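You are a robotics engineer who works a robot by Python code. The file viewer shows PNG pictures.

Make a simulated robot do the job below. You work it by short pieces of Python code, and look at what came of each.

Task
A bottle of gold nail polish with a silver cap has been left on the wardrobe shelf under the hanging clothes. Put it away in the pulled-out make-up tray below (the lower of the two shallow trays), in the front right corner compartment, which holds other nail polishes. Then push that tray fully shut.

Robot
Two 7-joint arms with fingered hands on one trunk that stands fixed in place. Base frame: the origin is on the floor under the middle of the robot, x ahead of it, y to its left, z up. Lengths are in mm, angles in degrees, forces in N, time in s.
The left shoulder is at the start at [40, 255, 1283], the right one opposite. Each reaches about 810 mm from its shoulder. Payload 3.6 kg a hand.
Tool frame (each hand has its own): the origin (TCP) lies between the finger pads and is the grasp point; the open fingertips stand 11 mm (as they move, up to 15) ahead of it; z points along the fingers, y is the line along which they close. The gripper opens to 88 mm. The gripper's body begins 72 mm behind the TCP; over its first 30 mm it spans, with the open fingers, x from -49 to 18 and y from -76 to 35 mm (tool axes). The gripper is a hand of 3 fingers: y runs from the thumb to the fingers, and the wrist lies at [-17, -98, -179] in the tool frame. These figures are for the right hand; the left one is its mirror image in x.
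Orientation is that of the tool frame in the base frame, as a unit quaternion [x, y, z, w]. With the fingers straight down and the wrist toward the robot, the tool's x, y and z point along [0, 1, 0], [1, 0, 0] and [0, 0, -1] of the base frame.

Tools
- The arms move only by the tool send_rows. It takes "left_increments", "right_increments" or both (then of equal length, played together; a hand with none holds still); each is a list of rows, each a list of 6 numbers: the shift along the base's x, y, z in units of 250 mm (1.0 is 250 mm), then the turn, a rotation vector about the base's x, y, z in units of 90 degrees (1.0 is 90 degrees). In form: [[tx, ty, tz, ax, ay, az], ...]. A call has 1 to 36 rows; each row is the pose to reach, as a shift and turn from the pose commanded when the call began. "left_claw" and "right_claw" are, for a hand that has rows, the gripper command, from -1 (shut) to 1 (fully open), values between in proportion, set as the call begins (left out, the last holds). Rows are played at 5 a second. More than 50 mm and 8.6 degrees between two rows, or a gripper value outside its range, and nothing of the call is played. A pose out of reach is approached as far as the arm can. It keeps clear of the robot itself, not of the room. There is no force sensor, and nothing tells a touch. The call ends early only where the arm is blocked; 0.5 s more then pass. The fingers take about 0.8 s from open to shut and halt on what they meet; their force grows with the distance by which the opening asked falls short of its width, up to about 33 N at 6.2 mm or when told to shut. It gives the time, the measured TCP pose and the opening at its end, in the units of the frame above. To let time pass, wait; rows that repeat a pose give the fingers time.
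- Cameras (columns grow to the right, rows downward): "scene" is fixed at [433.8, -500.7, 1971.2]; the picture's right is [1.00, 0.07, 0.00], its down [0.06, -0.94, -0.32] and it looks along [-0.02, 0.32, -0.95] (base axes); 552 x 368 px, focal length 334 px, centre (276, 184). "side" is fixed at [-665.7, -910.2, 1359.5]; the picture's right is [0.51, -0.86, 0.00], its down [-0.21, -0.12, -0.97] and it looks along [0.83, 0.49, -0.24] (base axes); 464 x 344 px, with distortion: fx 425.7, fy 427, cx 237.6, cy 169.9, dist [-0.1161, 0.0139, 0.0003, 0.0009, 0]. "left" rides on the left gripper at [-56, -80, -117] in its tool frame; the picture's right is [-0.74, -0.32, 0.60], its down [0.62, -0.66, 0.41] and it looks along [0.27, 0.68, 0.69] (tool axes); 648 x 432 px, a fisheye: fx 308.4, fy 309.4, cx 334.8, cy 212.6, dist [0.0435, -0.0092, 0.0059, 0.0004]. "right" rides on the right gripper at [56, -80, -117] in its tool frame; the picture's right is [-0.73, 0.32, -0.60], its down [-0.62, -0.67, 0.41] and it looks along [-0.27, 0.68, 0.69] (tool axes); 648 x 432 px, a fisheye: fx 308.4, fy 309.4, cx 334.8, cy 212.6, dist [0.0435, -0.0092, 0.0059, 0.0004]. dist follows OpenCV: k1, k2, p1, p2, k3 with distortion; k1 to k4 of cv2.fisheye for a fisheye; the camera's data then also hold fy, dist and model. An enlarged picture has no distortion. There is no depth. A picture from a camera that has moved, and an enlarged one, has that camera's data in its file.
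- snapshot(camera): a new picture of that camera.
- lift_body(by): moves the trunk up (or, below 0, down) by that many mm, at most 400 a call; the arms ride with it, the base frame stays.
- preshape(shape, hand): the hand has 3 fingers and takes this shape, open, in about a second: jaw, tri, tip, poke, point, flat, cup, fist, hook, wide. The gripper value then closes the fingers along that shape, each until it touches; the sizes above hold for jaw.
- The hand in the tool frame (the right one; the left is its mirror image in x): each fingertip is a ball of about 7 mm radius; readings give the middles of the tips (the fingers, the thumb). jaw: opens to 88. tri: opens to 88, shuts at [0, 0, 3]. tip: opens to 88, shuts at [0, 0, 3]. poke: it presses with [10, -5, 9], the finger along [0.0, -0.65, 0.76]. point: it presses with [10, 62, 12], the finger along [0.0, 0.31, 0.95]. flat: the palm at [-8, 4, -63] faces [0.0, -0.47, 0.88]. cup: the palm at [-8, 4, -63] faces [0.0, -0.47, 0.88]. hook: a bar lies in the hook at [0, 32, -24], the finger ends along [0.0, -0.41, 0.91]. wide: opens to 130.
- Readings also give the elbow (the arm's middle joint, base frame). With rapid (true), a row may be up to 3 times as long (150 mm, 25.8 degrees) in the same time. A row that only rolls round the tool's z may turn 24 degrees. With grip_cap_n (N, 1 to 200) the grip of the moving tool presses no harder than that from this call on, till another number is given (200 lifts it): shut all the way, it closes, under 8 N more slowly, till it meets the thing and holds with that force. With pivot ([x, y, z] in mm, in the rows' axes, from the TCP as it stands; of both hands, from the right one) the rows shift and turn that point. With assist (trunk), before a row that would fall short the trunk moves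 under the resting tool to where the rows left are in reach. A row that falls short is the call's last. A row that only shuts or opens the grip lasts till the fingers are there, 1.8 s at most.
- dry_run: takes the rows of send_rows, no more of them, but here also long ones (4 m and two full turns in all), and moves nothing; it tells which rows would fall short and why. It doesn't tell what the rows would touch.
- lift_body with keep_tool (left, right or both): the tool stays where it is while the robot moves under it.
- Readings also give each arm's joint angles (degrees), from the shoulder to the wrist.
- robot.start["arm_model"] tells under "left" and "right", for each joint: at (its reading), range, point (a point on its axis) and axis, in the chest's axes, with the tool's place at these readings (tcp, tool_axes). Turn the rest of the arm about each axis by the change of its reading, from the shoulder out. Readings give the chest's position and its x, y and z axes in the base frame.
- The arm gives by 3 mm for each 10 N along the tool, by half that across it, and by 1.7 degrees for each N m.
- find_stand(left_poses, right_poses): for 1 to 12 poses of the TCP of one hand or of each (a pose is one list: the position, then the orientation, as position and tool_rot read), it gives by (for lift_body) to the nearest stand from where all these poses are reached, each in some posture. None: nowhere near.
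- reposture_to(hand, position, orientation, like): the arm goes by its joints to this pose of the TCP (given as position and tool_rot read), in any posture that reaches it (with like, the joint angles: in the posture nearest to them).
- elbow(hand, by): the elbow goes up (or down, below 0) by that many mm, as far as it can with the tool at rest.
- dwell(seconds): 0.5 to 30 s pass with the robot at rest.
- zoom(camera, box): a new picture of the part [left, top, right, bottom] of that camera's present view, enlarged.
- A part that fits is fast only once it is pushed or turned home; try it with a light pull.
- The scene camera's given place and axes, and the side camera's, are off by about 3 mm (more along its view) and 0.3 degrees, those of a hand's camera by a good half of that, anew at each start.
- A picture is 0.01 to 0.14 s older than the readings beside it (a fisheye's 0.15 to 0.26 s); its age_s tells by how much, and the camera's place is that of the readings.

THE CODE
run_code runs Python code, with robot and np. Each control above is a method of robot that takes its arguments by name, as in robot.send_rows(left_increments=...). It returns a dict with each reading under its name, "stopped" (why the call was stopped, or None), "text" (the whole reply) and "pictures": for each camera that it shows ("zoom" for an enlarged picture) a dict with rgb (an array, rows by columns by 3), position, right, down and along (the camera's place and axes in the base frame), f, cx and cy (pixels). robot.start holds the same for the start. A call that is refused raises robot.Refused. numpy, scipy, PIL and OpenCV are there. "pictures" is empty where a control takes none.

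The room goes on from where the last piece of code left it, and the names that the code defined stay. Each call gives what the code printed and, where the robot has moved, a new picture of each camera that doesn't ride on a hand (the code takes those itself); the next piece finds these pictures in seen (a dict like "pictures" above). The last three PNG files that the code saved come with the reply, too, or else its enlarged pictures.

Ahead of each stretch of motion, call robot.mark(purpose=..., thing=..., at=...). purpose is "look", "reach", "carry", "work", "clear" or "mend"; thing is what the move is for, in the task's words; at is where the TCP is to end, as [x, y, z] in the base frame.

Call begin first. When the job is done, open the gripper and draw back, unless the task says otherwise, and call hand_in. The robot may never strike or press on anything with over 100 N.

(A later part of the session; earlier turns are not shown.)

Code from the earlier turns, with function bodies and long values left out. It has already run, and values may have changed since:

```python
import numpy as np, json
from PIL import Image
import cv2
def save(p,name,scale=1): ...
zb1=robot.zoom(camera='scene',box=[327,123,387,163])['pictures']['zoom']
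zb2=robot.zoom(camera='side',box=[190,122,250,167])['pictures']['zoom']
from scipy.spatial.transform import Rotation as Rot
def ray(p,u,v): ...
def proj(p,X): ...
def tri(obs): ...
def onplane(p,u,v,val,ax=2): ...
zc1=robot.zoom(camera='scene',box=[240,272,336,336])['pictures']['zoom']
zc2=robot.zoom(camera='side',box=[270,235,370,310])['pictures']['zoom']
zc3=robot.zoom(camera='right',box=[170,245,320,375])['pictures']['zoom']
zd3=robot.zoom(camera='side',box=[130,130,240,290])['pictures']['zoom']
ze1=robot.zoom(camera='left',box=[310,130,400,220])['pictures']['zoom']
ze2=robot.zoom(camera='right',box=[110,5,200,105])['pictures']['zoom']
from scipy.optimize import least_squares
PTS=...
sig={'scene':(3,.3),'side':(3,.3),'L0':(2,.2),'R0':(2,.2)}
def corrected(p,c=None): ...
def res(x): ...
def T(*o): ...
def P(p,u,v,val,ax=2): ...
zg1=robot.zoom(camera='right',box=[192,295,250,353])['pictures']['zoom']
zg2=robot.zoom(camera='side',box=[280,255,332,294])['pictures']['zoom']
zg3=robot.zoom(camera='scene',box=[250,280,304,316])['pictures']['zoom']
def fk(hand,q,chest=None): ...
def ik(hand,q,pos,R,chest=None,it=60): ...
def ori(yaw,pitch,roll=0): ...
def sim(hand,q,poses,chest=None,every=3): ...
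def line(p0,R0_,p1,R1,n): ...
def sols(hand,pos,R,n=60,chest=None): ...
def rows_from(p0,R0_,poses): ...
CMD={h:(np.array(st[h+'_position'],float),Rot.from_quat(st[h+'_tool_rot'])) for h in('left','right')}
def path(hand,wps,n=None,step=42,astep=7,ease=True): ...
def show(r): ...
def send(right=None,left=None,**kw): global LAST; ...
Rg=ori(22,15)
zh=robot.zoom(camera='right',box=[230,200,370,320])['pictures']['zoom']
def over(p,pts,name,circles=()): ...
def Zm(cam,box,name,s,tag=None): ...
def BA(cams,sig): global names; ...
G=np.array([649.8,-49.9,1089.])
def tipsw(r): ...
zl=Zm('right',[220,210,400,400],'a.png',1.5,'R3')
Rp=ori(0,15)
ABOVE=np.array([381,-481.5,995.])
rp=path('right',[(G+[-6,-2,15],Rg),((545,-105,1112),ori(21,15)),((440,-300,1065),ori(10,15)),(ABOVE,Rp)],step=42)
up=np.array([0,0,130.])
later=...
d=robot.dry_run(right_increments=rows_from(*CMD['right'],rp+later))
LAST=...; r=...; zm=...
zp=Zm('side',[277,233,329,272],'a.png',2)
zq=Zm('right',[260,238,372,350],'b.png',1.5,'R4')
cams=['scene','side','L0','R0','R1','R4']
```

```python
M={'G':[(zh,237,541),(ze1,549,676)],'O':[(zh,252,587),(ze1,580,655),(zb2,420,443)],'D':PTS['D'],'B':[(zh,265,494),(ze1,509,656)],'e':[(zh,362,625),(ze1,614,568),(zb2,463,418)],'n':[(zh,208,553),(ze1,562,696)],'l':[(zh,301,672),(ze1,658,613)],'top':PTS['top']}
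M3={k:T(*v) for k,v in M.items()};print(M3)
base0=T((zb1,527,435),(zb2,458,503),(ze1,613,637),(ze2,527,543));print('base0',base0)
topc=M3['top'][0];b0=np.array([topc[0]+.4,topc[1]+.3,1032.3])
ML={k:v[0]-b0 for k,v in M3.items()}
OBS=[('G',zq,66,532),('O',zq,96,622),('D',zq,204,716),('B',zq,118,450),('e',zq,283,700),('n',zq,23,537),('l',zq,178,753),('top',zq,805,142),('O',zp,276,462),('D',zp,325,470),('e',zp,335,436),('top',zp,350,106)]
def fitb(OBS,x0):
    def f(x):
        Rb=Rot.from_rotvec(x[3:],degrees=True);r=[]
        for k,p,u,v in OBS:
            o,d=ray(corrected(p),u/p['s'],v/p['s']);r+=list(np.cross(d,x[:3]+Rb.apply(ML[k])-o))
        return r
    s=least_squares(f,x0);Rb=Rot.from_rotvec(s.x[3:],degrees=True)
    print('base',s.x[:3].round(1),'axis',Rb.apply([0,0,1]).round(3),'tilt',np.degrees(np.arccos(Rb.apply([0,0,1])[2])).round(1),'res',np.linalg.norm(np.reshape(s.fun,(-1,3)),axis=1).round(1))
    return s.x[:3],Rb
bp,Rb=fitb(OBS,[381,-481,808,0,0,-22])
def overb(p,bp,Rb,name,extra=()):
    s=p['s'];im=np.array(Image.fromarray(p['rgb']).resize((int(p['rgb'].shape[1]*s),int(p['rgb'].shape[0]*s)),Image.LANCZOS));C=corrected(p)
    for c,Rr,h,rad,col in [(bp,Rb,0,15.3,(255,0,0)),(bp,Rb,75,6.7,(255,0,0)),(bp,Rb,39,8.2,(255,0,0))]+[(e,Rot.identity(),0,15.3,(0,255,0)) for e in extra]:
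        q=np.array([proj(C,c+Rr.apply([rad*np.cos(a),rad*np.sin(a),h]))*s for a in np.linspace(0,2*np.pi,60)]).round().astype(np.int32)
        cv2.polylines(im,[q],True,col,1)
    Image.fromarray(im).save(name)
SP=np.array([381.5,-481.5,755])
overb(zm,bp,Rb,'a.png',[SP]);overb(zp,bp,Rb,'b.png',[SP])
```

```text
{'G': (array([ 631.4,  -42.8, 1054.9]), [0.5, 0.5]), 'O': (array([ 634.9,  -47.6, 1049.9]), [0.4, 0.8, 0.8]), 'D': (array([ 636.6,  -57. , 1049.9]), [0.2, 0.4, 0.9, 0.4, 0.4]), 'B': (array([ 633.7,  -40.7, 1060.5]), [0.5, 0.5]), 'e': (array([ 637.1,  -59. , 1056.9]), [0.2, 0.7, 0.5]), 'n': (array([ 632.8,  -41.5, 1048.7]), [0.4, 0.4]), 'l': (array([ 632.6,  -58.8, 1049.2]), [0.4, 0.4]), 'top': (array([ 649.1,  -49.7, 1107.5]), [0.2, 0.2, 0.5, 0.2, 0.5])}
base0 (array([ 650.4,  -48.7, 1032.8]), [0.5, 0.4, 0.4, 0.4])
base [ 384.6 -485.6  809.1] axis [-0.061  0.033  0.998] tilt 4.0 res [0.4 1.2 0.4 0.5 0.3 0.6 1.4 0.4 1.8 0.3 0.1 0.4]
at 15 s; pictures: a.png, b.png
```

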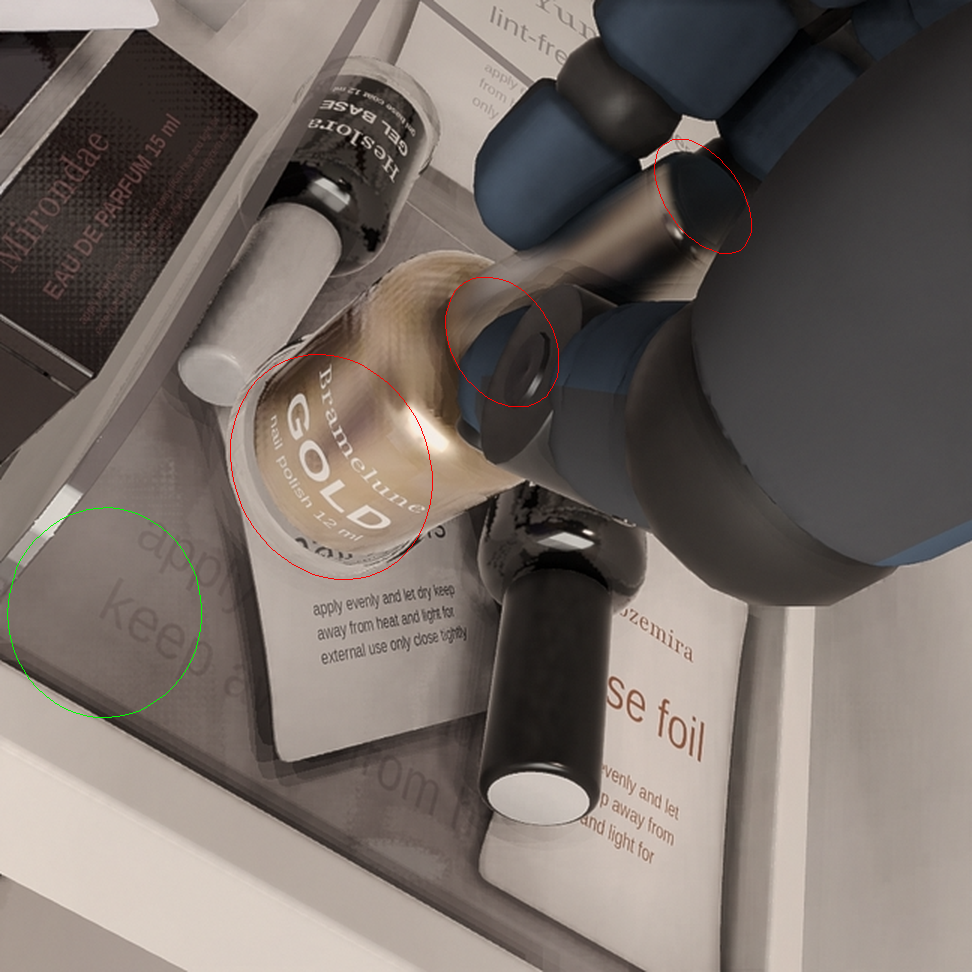

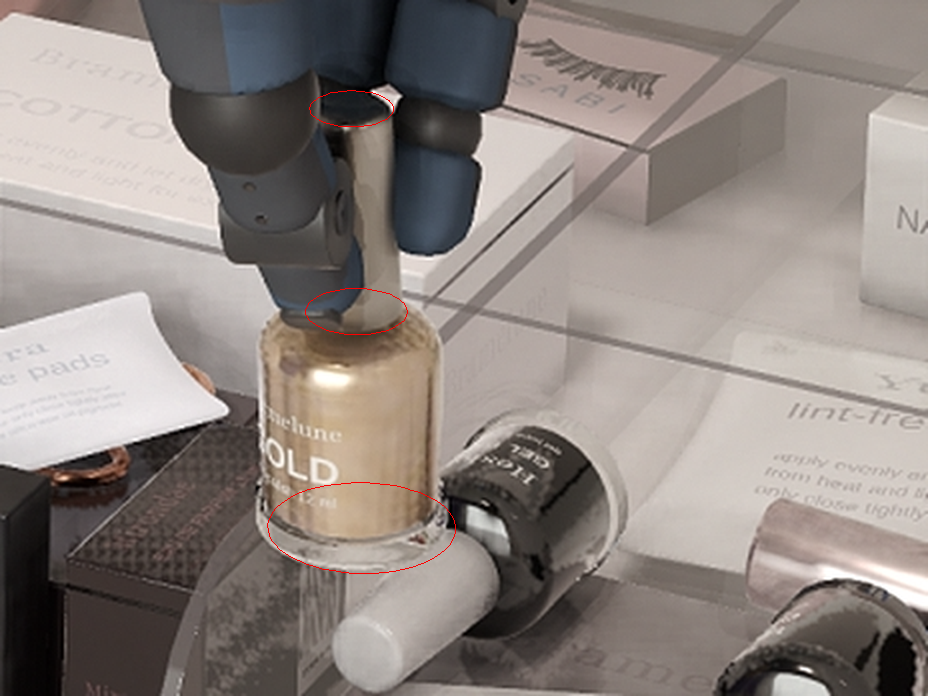

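```python
SIL=[(zq,110,372,'b'),(zq,200,298,'b'),(zq,330,722,'b'),(zq,460,660,'b'),(zq,470,233,'c'),(zq,700,88,'c'),
     (zp,258,400,'b'),(zp,258,460,'b'),(zp,441,380,'b'),(zp,441,460,'b'),(zp,390,135,'c'),(zp,401,290,'c')]
LET=[('D',zq,204,716),('D',zp,325,470),('e',zq,283,700),('e',zp,335,436),('top',zq,805,142),('top',zp,350,106)]
def fit2(SIL,LET,x0):
    def f(x):
        Rb=Rot.from_rotvec(x[3:6],degrees=True);a=Rb.apply([0,0,1]);r=[]
        for k,p,u,v in LET:
            o,d=ray(corrected(p),u/p['s'],v/p['s']);r+=list(0.6*np.cross(d,x[:3]+Rb.apply(ML[k] if k!='top' else [0,0,75.2])-o))
        for p,u,v,k in SIL:
            o,d=ray(corrected(p),u/p['s'],v/p['s']);n=np.cross(d,a);dist=abs((o-x[:3])@n)/np.linalg.norm(n)
            h=np.linalg.lstsq(np.c_[a,-d],o-x[:3],rcond=None)[0][0]
            r.append(dist-(x[6] if k=='b' else 8.3-(h-39)/36*1.5))
        return r
    s=least_squares(f,x0);Rb=Rot.from_rotvec(s.x[3:6],degrees=True)
    print('base',s.x[:3].round(1),'axis',Rb.apply([0,0,1]).round(3),'tilt',np.degrees(np.arccos(Rb.apply([0,0,1])[2])).round(1),'r',s.x[6].round(1),'res',np.round(s.fun,1))
    return s.x[:3],Rb
bp,Rb=fit2(SIL,LET,[381,-481,808,0,0,-22,14.7])
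overb(zm,bp,Rb,'a.png',[SP]);overb(zp,bp,Rb,'b.png',[SP])
for u,v in [(131,387),(395,205)]: print('sticker corner',P(zg3,u,v,761))
print('divider',P(zg3,108,68,769),P(zg3,245,68,792),'rim',P(zg3,100,100,769),P(zg3,85,300,769))
print('divider in hand cam',P(zm,56,537,381,0),P(zm,25,575,369,0),'rim inner',P(zm,0,660,769),P(zm,300,800,769))
```

```text
base [ 383.9 -484.   810.1] axis [-0.084  0.007  0.996] tilt 4.9 r 14.7 res [ 0.   0.2 -0.1  0.  -0.   0.1 -0.1  0.2 -0.2  0.1 -0.1  0.  -0.3  0.
 -0.5  0.   0.2  0.2 -0.4 -0.1 -0.4  0.2 -0.2 -0.2  0.2  0.3  0.1  0.
 -0.3  0.2]
sticker corner [ 371.3 -513.2  761. ]
sticker corner [ 413.1 -481.1  761. ]
divider [ 363.3 -462.8  769. ] [ 387.2 -461.9  792. ] rim [ 362.4 -468.   769. ] [ 362.8 -500.   769. ]
divider in hand cam [ 381.  -467.1  764.8] [ 369.  -464.   774.6] rim inner [ 361.  -467.9  769. ] [ 364.6 -515.6  769. ]
at 15 s; pictures: a.png, b.png
```

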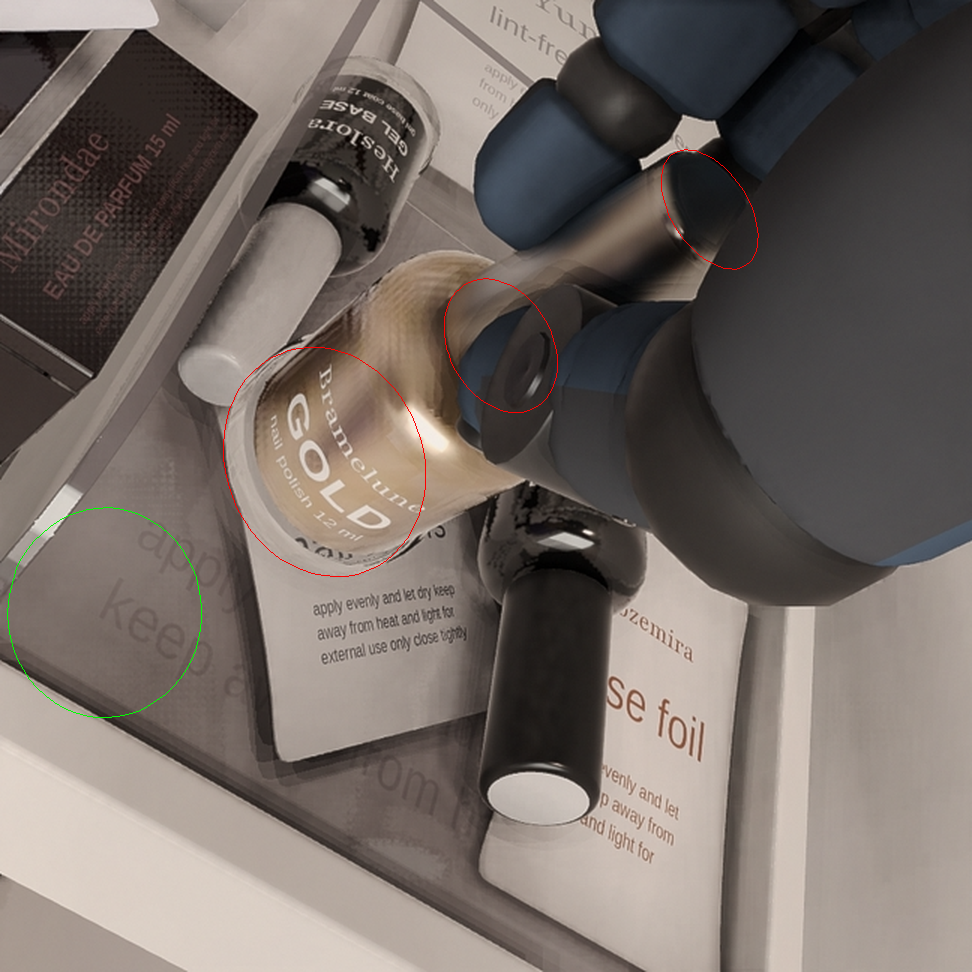

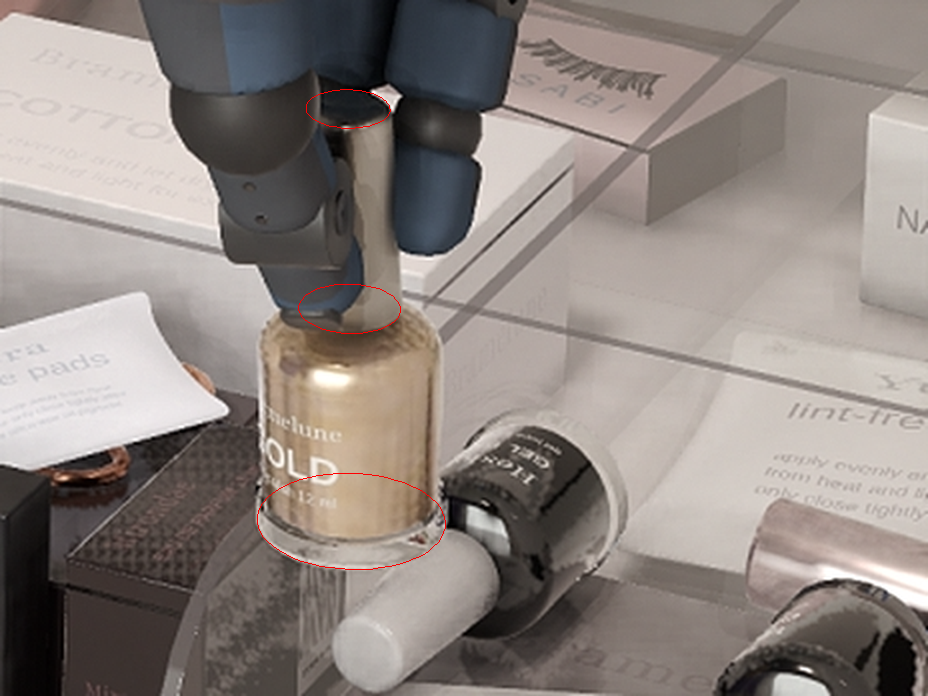

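```python
tcp=np.array([380.9,-482.5,864.7]);CMD['right']=(tcp,Rp)
a=Rb.apply([0,0,1]);ax=np.cross(a,[0,0,1]);dR=Rot.from_rotvec(ax/np.linalg.norm(ax)*np.arcsin(np.linalg.norm(ax)))
SP=np.array([381.7,-481.8,754.6])
Rs=dR*Rp;TP=SP+dR.apply(tcp-bp);print(TP,dR.as_rotvec(degrees=True))
hs=[51,42,31,20,12,6.5,3,1,0];fr=[.2,.55,.9,1,1,1,1,1,1]
rp=[]
for h,f in zip(hs,fr):
    Rf=Rot.from_rotvec(dR.as_rotvec()*f);b=bp+(SP-bp)*f;b[2]=SP[2]+h
    rp.append((b+Rf.apply(tcp-bp),Rf*Rp))
robot.mark(purpose='carry',thing='gold nail polish bottle',at=[float(v) for v in TP])
r=send(rp);show(r)
zr=Zm('right',[220,210,400,400],'a.png',1.5,'R5')
zt=Zm('side',[277,245,329,284],'b.png',2)
overb(zr,SP,Rot.identity(),'a.png');overb(zt,SP,Rot.identity(),'b.png')
```

```text
[ 383.36064942 -480.63876964  809.22572896] [ 0.37978908  4.84412072 -0.        ]
stopped None
time_s 17.2
right_position [384.7, -479.7, 810.9]
right_tool_rot [0.705, 0.704, 0.063, 0.061]
right_gripper_width 5.2
right_fingertips [[10.6, 6.6, 2.2], [-9.6, 7.6, 3.1], [0.1, -12.7, 2.4]]
right_joint angles [44.1, 100.4, -82.0, 120.0, -9.0, -19.9, 100.1]
right_elbow [59.3, -569.0, 1172.4]
left_position [382.2, 0.1, 1241.4]
left_elbow [356.4, 283.0, 1279.9]
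chest position [54.7, -0.6, 1152.7]
at 17 s; pictures: scene, side, a.png, b.png
```

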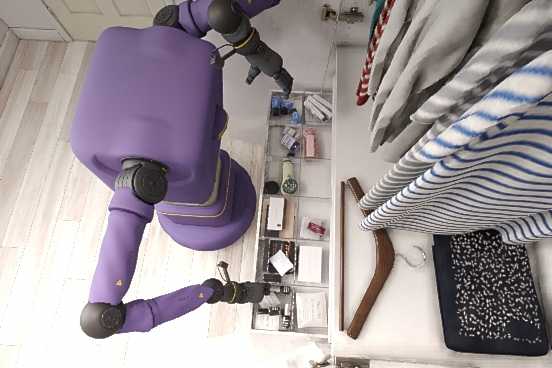

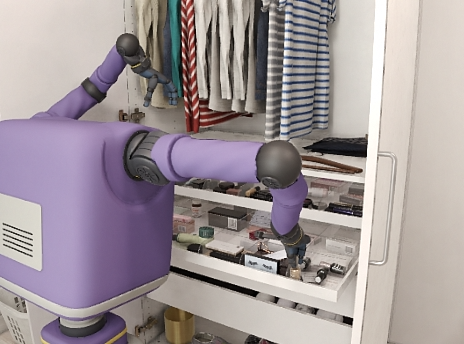

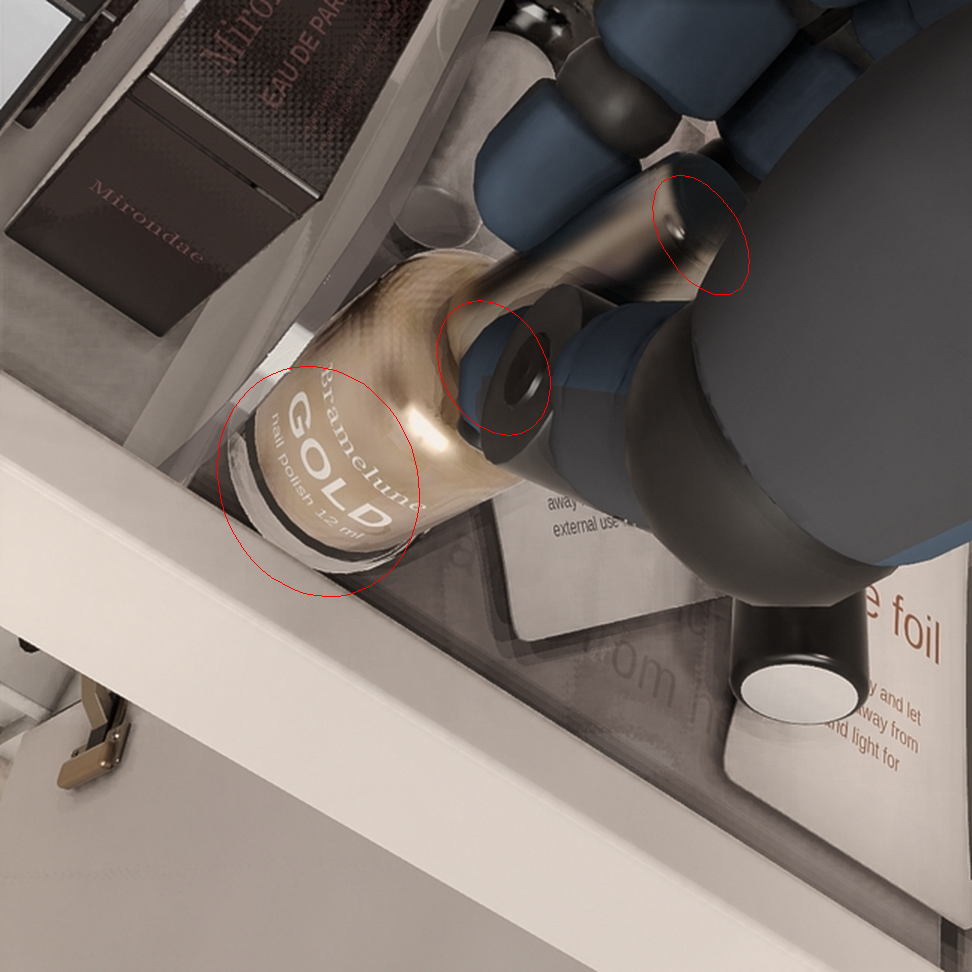

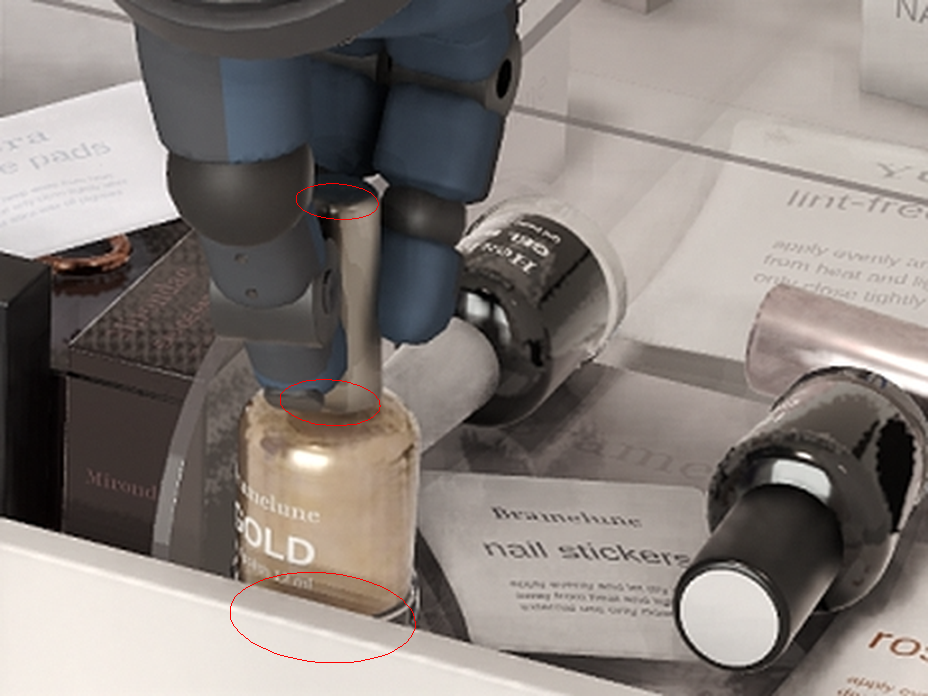

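```python
PTS['stn']+=[(zr,518,642)];PTS['blackcap']+=[(zr,800,692)];PTS['whitecap']+=[(zr,437,217)]
PTS['m']=[(zr,645,681),(zm,425,798),(zg1,532,688)]
PTS['perf2']=[(zr,151,74),(zc1,268,109),(zc3,328,636)]
PTS['perf2']=[(zr,320,199),(zc1,268,109),(zc3,328,636),(zm,95,377)]
sig['R5']=(2,.2);cams=['scene','side','L0','R0','R1','R4','R5']
import io,contextlib
buf=io.StringIO()
with contextlib.redirect_stdout(buf): BA(cams,sig)
print('\n'.join(l for l in buf.getvalue().split('\n') if l.split(' ')[0] in ('R4','R5','stn','blackcap','whitecap','m','a','k','perf2','FR','FRb')))
SIL5=[(zr,310,340,'b'),(zr,385,277,'b'),(zr,440,525,'b'),(zr,510,485,'b'),(zr,520,250,'c'),(zr,660,162,'c'),
     (zt,238,480,'b'),(zt,235,550,'b'),(zt,420,470,'b'),(zt,417,550,'b'),(zt,380,220,'c'),(zt,382,380,'c')]
LET5=[('D',zr,372,515),('D',zt,300,549),('e',zr,418,505),('e',zt,314,516),('top',zt,338,191)]
bp5,Rb5=fit2(SIL5,LET5,[381,-481,755,0,0,-22,14.7])
```

```text
R4 [ 1.36  0.04 -0.66  0.05 -0.03 -0.03]
R5 [-0.94 -0.08  0.02 -0.03  0.04 -0.  ]
FR (array([ 353.3, -617.7,  769.1]), [0.4, 0.5, 0.5])
FRb (array([ 352.6, -617.9,  736.3]), [0.5, 0.5])
stn (array([ 371.4, -513.2,  763.2]), [0.2, 0.3, 0.2, 0.1, 0.3])
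blackcap (array([ 380.7, -552.2,  774.7]), [0.3, 0.2, 0.4, 0.5, 0.3])
whitecap (array([ 414.3, -475.3,  771. ]), [0.3, 0.4, 0.2, 1.0, 0.6])
a (array([ 395.1, -482.4,  754.8]), [0.6, 0.3, 0.3, 0.4])
k (array([ 382.2, -481.8,  755.8]), [0.2, 0.2, 0.3])
m (array([ 383.3, -543. ,  752.6]), [0.8, 1.3, 0.6])
perf2 (array([ 391.4, -455.5,  786.7]), [0.1, 0.1, 0.1, 0.2])
base [ 383.2 -481.7  755.9] axis [0.003 0.004 1.   ] tilt 0.3 r 14.8 res [-0.1 -0.  -0.1 -0.   0.1  0.  -0.1  0.2 -0.2  0.1 -0.   0.2  0.  -0.1
 -0.  -0.5  0.1 -0.1 -0.2 -0.  -0.1  0.1  0.3  0.1  0.1 -0.  -0. ]
at 17 s; pictures: none, as the robot has not moved
```

```python
p,R=CMD['right']
robot.mark(purpose='carry',thing='gold nail polish bottle',at=[float(v) for v in p+[0,0,-1.8]])
r=send([(p+[-0.2,0,-1.2],R),(p+[-0.3,0,-1.8],R)]);show(r)
zr2=Zm('right',[220,210,400,400],'a.png',1.5,'R6')
p,R=CMD['right']
OUT=np.array([335,-462,865.])
rp=[(p,R)]*4+path('right',[(p+[0,0,24],R),(p+[-10,3,46],ori(0,13)),(OUT,ori(0,22))],step=24)
print([tuple(q.round(0).astype(int).tolist()) for q,_ in rp])
robot.mark(purpose='clear',thing='gold nail polish bottle',at=[float(v) for v in OUT])
r=send(rp,right_claw=0.05);show(r)
zu=Zm('side',[270,225,370,300],'b.png',2)
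zv=Zm('right',[150,150,400,400],'c.png',1.5,'R7')
```

```text
stopped None
time_s 17.8
right_position [384.2, -479.9, 810.5]
right_tool_rot [0.705, 0.703, 0.066, 0.062]
right_gripper_width 5.2
right_fingertips [[10.6, 6.6, 2.2], [-9.6, 7.6, 3.1], [0.1, -12.7, 2.4]]
right_joint angles [44.4, 100.4, -82.5, 120.0, -10.0, -19.8, 101.0]
right_elbow [60.5, -566.0, 1176.4]
left_position [382.4, 0.1, 1241.1]
left_elbow [356.4, 283.0, 1279.9]
chest position [54.9, -1.3, 1151.3]
[(383, -481, 807), (383, -481, 807), (383, -481, 807), (383, -481, 807), (383, -481, 815), (383, -481, 832), (375, -478, 852), (360, -473, 861), (343, -466, 865), (335, -462, 865)]
stopped None
time_s 21.2
right_position [334.5, -461.6, 863.7]
right_tool_rot [0.695, 0.693, 0.135, 0.133]
right_gripper_width 45.8
right_fingertips [[10.1, 29.7, 4.2], [-10.2, 29.4, 4.8], [-0.2, -31.2, 2.9]]
right_joint angles [68.5, 114.7, -109.2, 133.9, -41.6, -23.9, 121.0]
right_elbow [-23.0, -551.8, 1194.5]
left_position [382.7, -0.3, 1241.1]
left_elbow [356.4, 283.0, 1279.9]
chest position [54.8, -0.9, 1150.9]
at 21 s; pictures: scene, side, a.png, b.png, c.png
```

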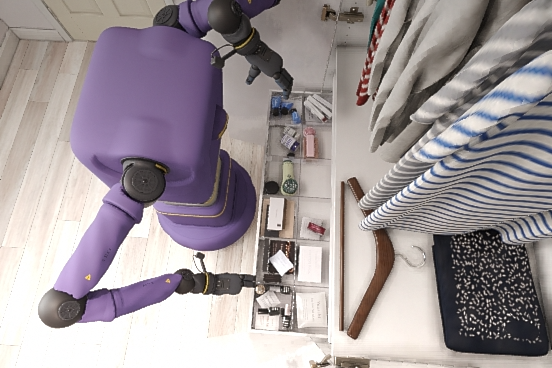

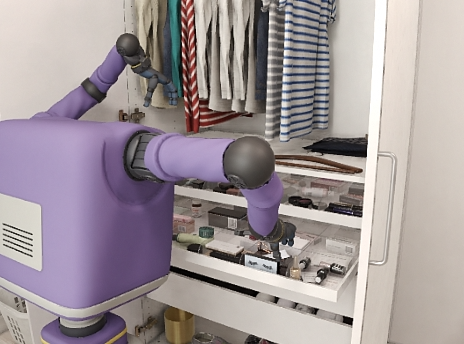

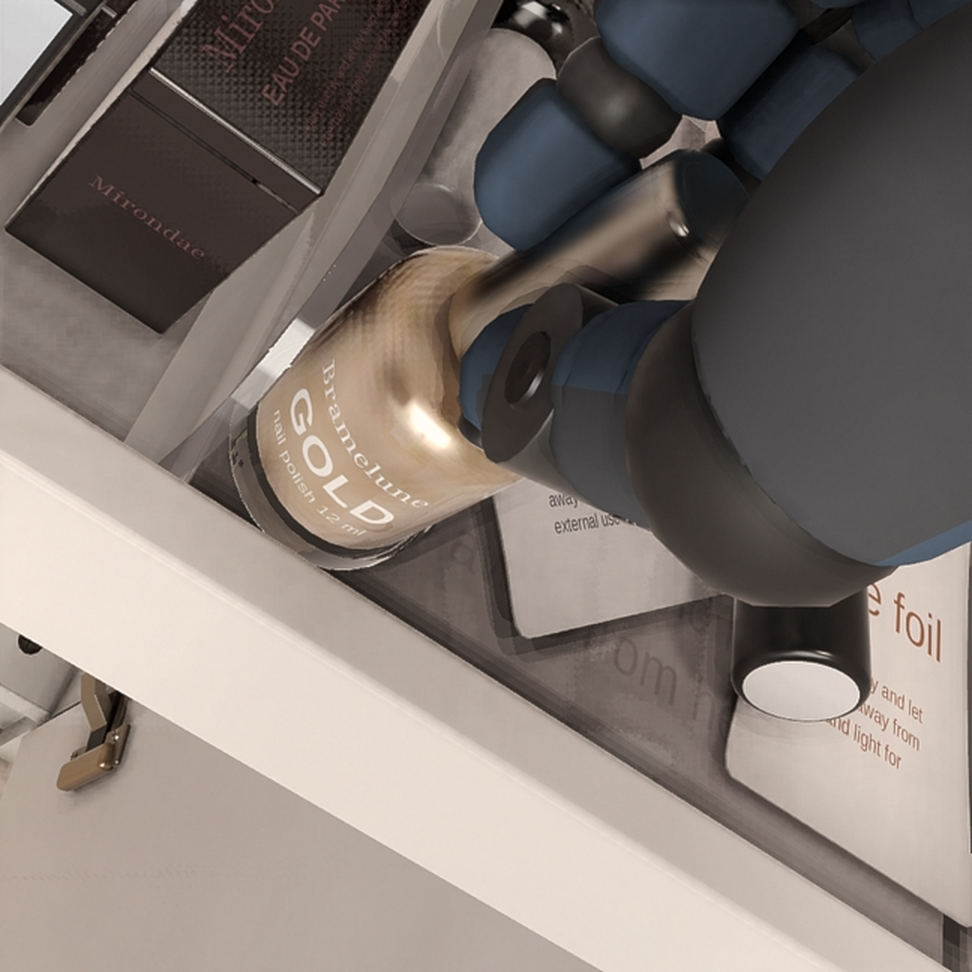

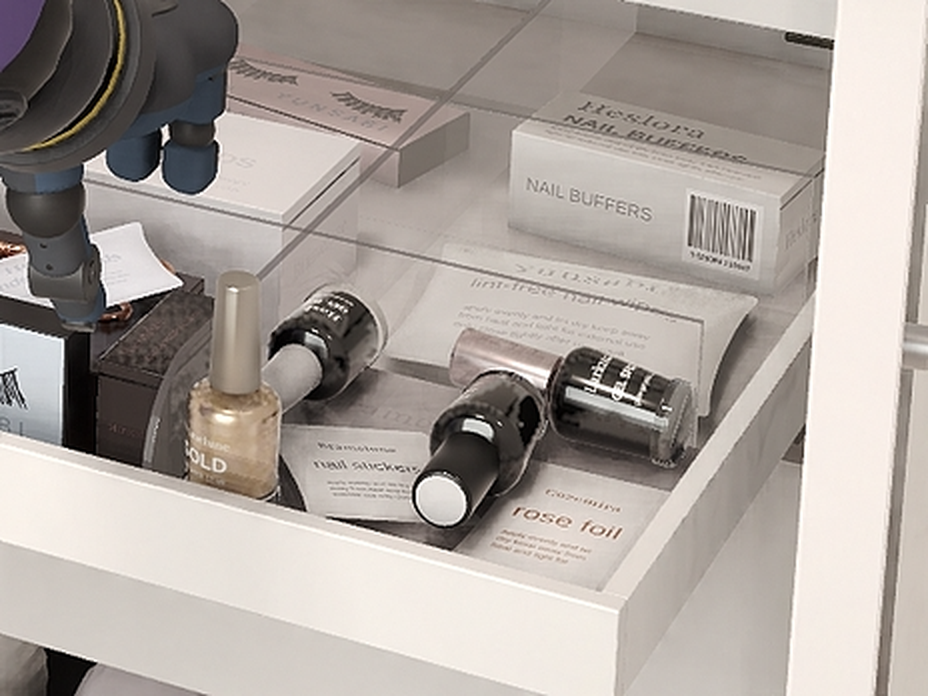

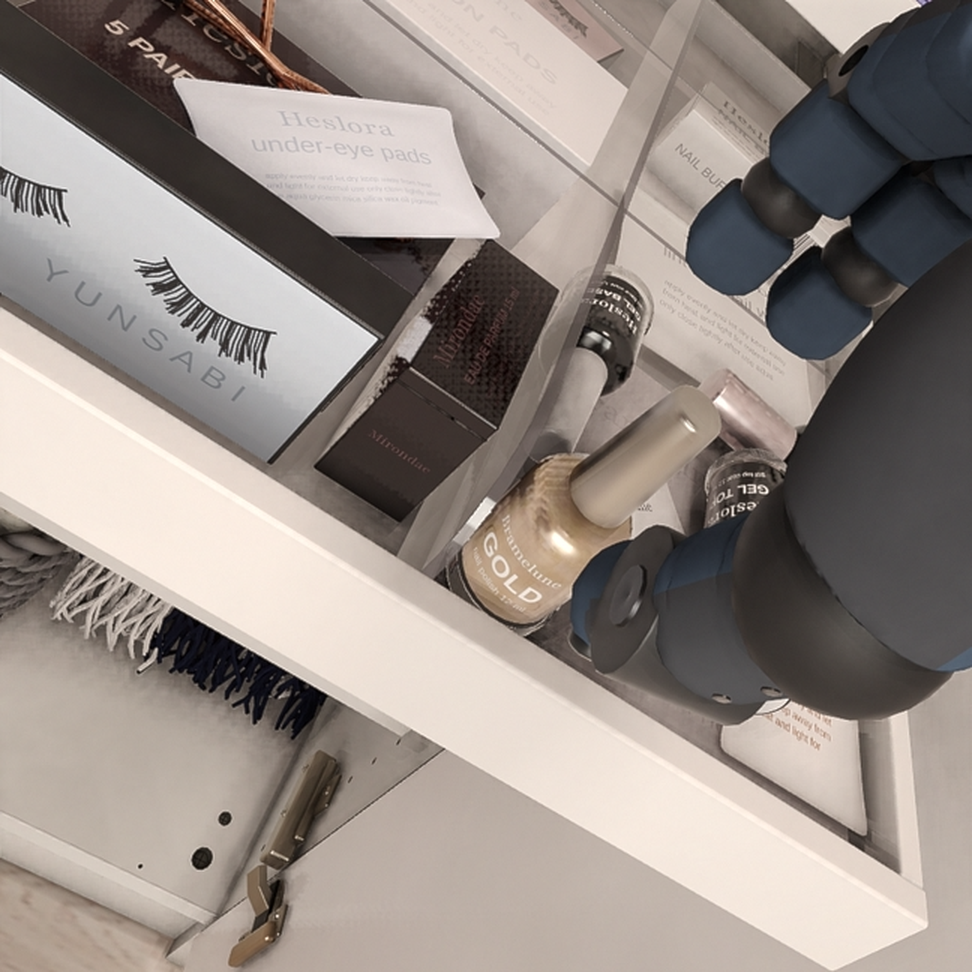

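```python
print('bottle top',T((zu,237,279),(zv,697,412)))
for x in (580,590,603,620): print(x,'panel',P(zd3,287,548,x,0),P(zd3,600,640,x,0),'drawer top',P(zd3,291,586,x,0),P(zd3,500,645,x,0))
zw=Zm('side',[135,215,365,344],'a.png',2.5)
def seg(poses): return [tuple(q.round(0).astype(int).tolist()) for q,_ in poses]
Rq=ori(0,58)
START=np.array([330,-300,750.])
rp=path('right',[((312,-415,845),ori(0,34)),((305,-345,782),ori(0,52)),(START,Rq)],step=36)
print(len(rp),seg(rp))
d=robot.dry_run(right_increments=rows_from(*CMD['right'],rp+line(START,Rq,(596,-300,750),Rq,8)));print(d['text'])
q=sim('right',LAST['right_joint angles'],rp+line(START,Rq,(596,-300,750),Rq,8),LAST,2)
```

```text
bottle top (array([ 384. , -480.2,  829.4]), [1.3, 1.3])
580 panel [580.  304.6 556.5] [580.  -71.3 557.7] drawer top [580.  302.2 515.6] [580.   41.4 521.8]
590 panel [590.  314.4 550.1] [590.  -64.6 551.2] drawer top [590.  311.9 508.9] [590.   49.  515.1]
603 panel [603.  327.  541.7] [603.  -55.8 542.9] drawer top [603.  324.5 500. ] [603.   58.9 506.4]
620 panel [620.  343.6 530.8] [620.  -44.4 531.9] drawer top [620.  341.1 488.5] [620.   71.9 494.9]
9 [(330, -454, 863), (319, -436, 856), (312, -413, 844), (308, -391, 826), (306, -369, 804), (305, -347, 784), (311, -325, 767), (324, -307, 755), (330, -300, 750)]
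every row is in reach
right fingertips at the last pose, as now bent (base frame): [[615.0, -289.0, 773.0], [615.0, -309.0, 773.0], [582.0, -299.0, 722.0]]
0 [ 330. -454.  863.] q [  72.  115. -114.  134.  -47.  -26.  124.] elb [ -28. -548. 1185.] wr [ 168. -471.  986.] 0.0
2 [ 312. -413.  844.] q [  81.  109. -138.  135.  -71.  -46.  134.] elb [ -15. -555. 1154.] wr [ 130. -430.  936.] 0.0
4 [ 306. -369.  804.] q [  67.   79. -147.  126.  -77.  -90.  138.] elb [ 126. -556. 1089.] wr [ 109. -386.  856.] 0.0
6 [ 311. -325.  767.] q [  54.   59. -141.  115.  -75. -109.  136.] elb [ 185. -511. 1011.] wr [ 109. -342.  789.] 0.0
8 [ 330. -300.  750.] q [  52.   52. -138.  109.  -72. -111.  136.] elb [ 201. -486.  984.] wr [ 126. -317.  762.] 0.0
10 [ 396. -300.  750.] q [  58.   51. -134.  105.  -65. -102.  139.] elb [ 222. -483.  997.] wr [ 193. -317.  762.] 0.0
12 [ 463. -300.  750.] q [  63.   48. -131.   99.  -60.  -94.  142.] elb [ 244. -473. 1005.] wr [ 259. -317.  762.] 0.0
14 [ 530. -300.  750.] q [  66.   44. -128.   90.  -55.  -86.  146.] elb [ 266. -456. 1009.] wr [ 326. -317.  762.] 0.0
16 [ 596. -300.  750.] q [  68.   39. -126.   77.  -52.  -77.  151.] elb [ 288. -430. 1007.] wr [ 392. -317.  762.] 0.0
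at 21 s; pictures: scene, side, a.png
```

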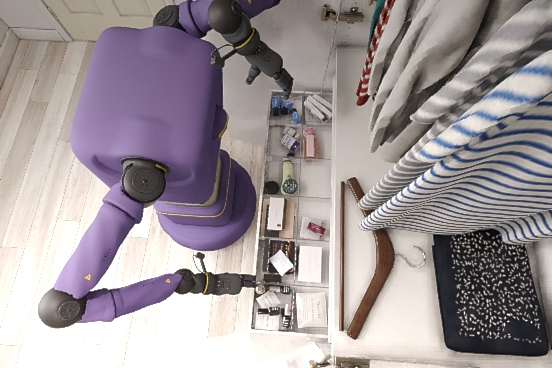

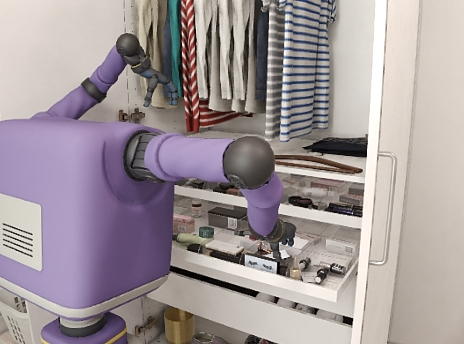

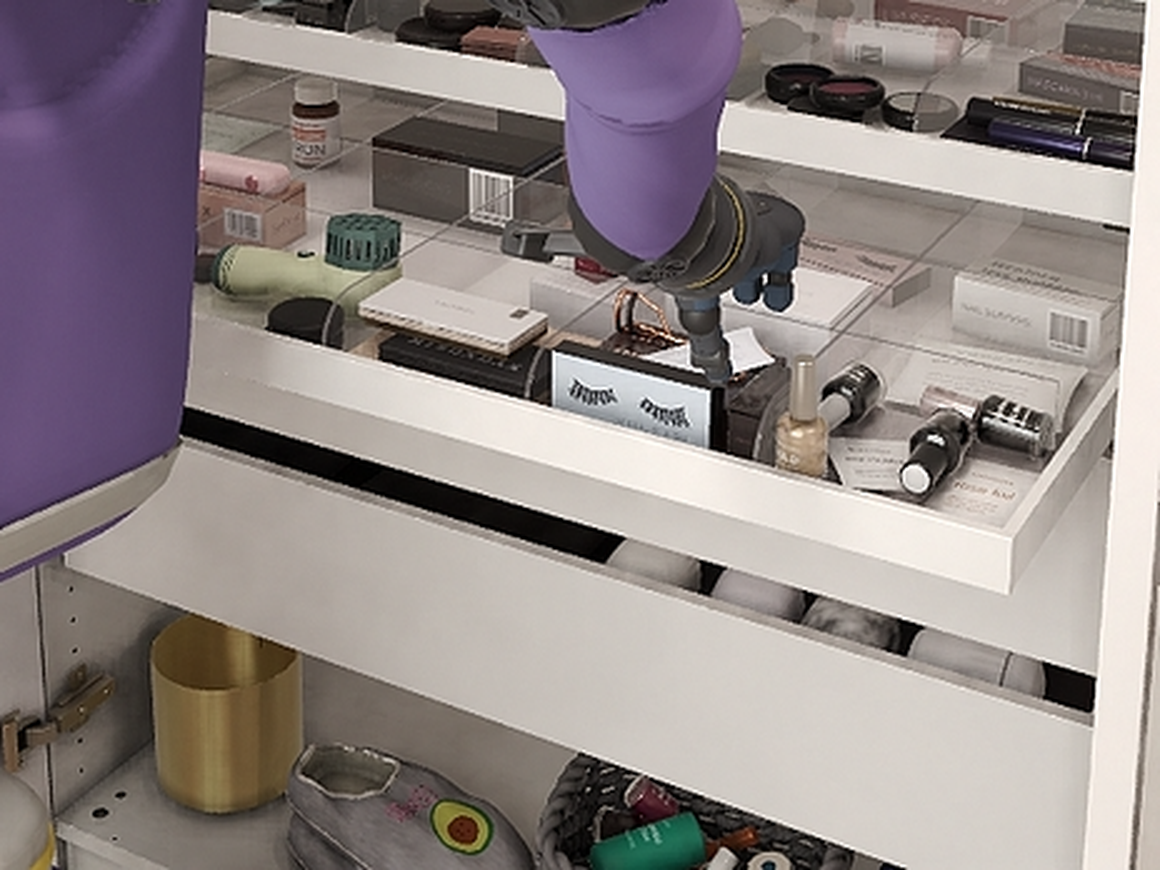

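```python
Rq=ori(0,50)
START=np.array([330,-300,749.])
rp=path('right',[((314,-415,845),ori(0,31)),((310,-345,785),ori(0,45)),(START,Rq)],step=36)
d=robot.dry_run(right_increments=rows_from(*CMD['right'],rp+line(START,Rq,(596,-300,749),Rq,8)));print(d['text'],len(rp))
if 'every row is in reach' in d['text']:
    robot.mark(purpose='reach',thing='make-up tray front',at=[float(v) for v in START])
    r=send(rp,right_claw=-1);show(r);print(np.round(tipsw(r),1))
    zx=Zm('side',[205,215,325,305],'a.png',2)
    over(zx,tipsw(r),'a.png')
    zy=Zm('scene',[205,190,295,250],'b.png',2)
    over(zy,tipsw(r),'b.png')
    R8=robot.snapshot(camera='right')['pictures']['right'];R8['cam']='R8';R8['s']=2;save(R8,'c.png',2)
```

```text
every row is in reach
right fingertips at the last pose, as now bent (base frame): [[618.0, -289.0, 769.0], [618.0, -309.0, 769.0], [578.0, -299.0, 723.0]] 8
stopped None
time_s 23.3
right_position [329.5, -300.2, 748.2]
right_tool_rot [0.643, 0.638, 0.301, 0.299]
right_gripper_width 0.0
right_fingertips [[9.9, 3.9, 4.3], [-10.1, 3.5, 4.3], [-0.2, -7.5, 2.9]]
right_joint angles [41.4, 60.9, -120.8, 115.6, -73.8, -95.7, 131.0]
right_elbow [157.0, -515.8, 1000.1]
left_position [382.5, -0.2, 1241.2]
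left_elbow [356.4, 283.0, 1279.9]
chest position [55.1, -0.6, 1151.1]
[[ 335.4 -290.3  748.5]
 [ 335.  -310.3  748.1]
 [ 326.9 -300.3  740.6]]
at 23 s; pictures: scene, side, a.png, b.png, c.png
```

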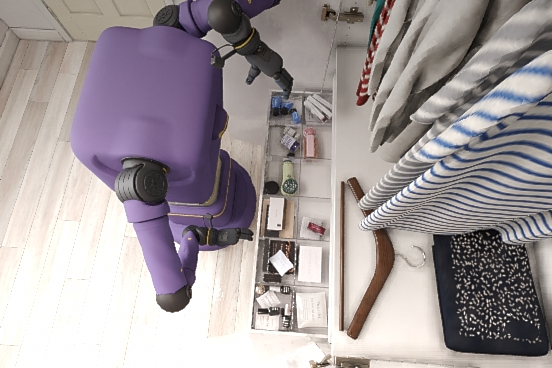

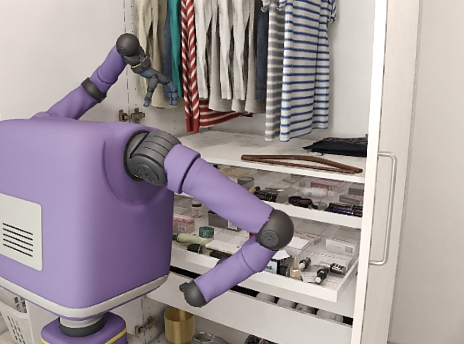

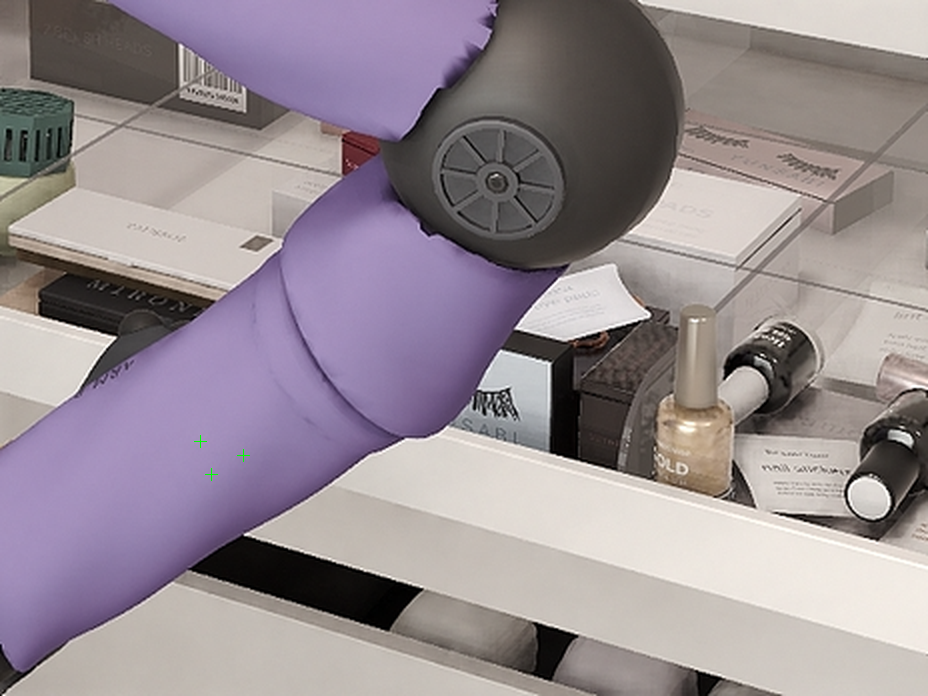

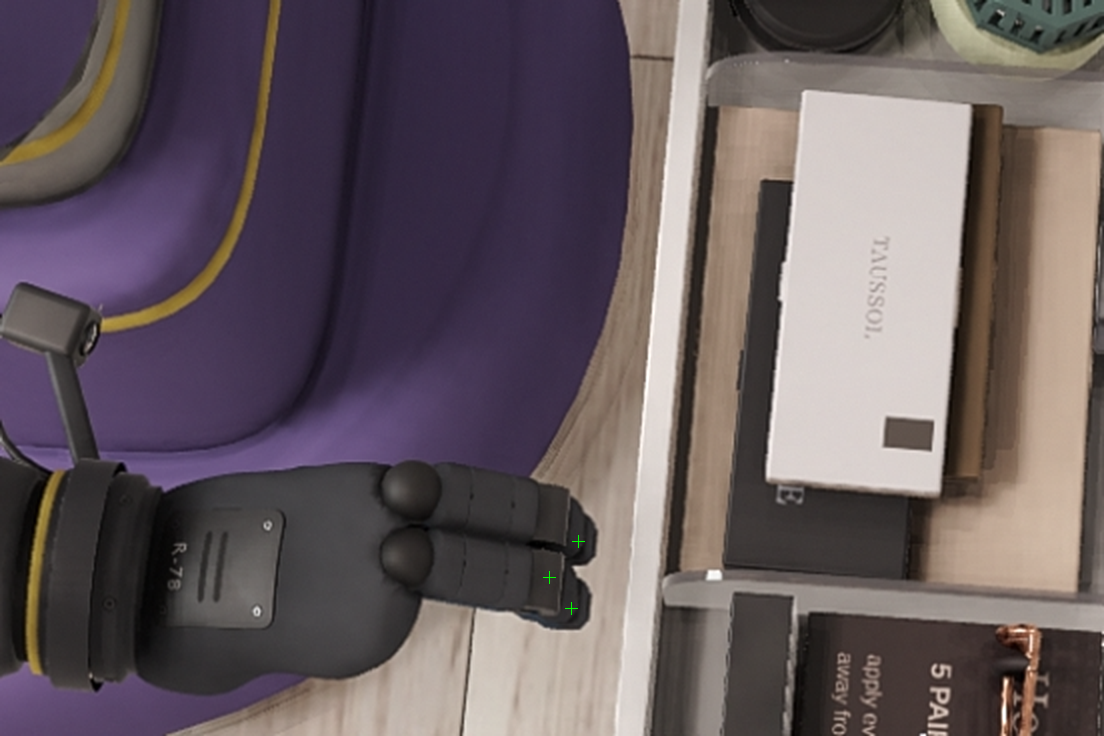

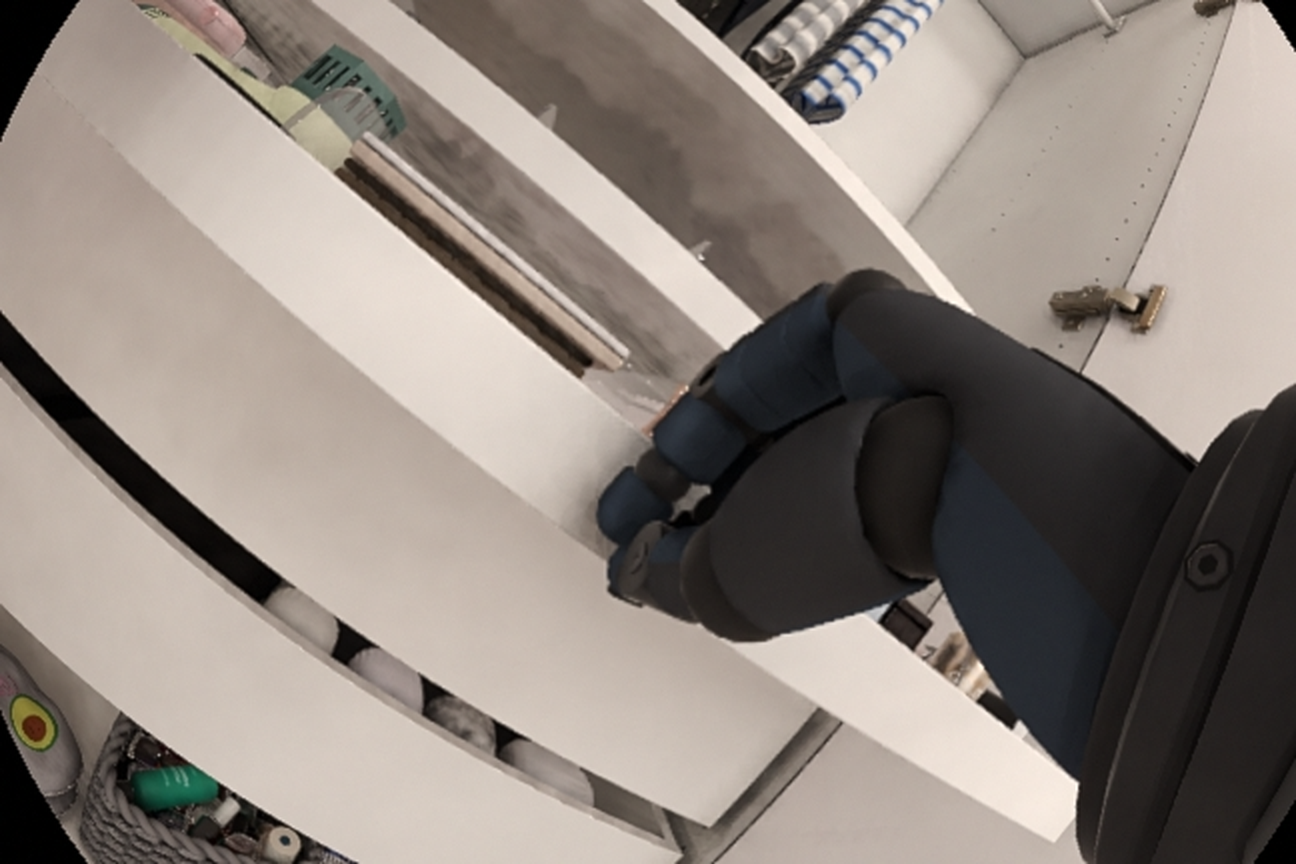

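```python
v=np.array([3,3.5,3.5,4,5,7,9,11]+[12.5]*13+[11,9.5,8,6.5,5,4,3,2.5,2,1.5]);v*=264/v.sum()
xs=np.cumsum(v);p,R=CMD['right']
rp=[(p+[x,0,min(4.5,x*0.5)],R) for x in xs]
print(len(rp),rp[-1][0])
robot.mark(purpose='work',thing='make-up tray',at=[float(a) for a in rp[-1][0]])
r=send(rp);show(r);print(np.round(tipsw(r),1))
zx=Zm('side',[270,170,400,268],'a.png',2)
zy=Zm('scene',[285,205,375,265],'b.png',2)
R9=robot.snapshot(camera='right')['pictures']['right'];R9['cam']='R9';R9['s']=2;save(R9,'c.png',2)
```

```text
31 [ 594.  -300.   753.5]
stopped None
time_s 30.4
right_position [593.5, -300.1, 752.1]
right_tool_rot [0.642, 0.64, 0.297, 0.299]
right_gripper_width 0.0
right_fingertips [[10.3, 1.3, 1.6], [-10.3, 0.9, 2.4], [-0.2, -3.8, 1.9]]
right_joint angles [61.2, 46.5, -108.0, 84.9, -52.9, -63.2, 138.5]
right_elbow [251.8, -464.6, 1005.8]
left_position [382.6, -0.1, 1241.2]
left_elbow [353.9, 286.7, 1281.5]
chest position [55.6, -0.8, 1152.9]
[[ 595.6 -289.8  752. ]
 [ 595.9 -310.4  751.3]
 [ 592.5 -300.3  748. ]]
at 30 s; pictures: scene, side, a.png, b.png, c.png
```

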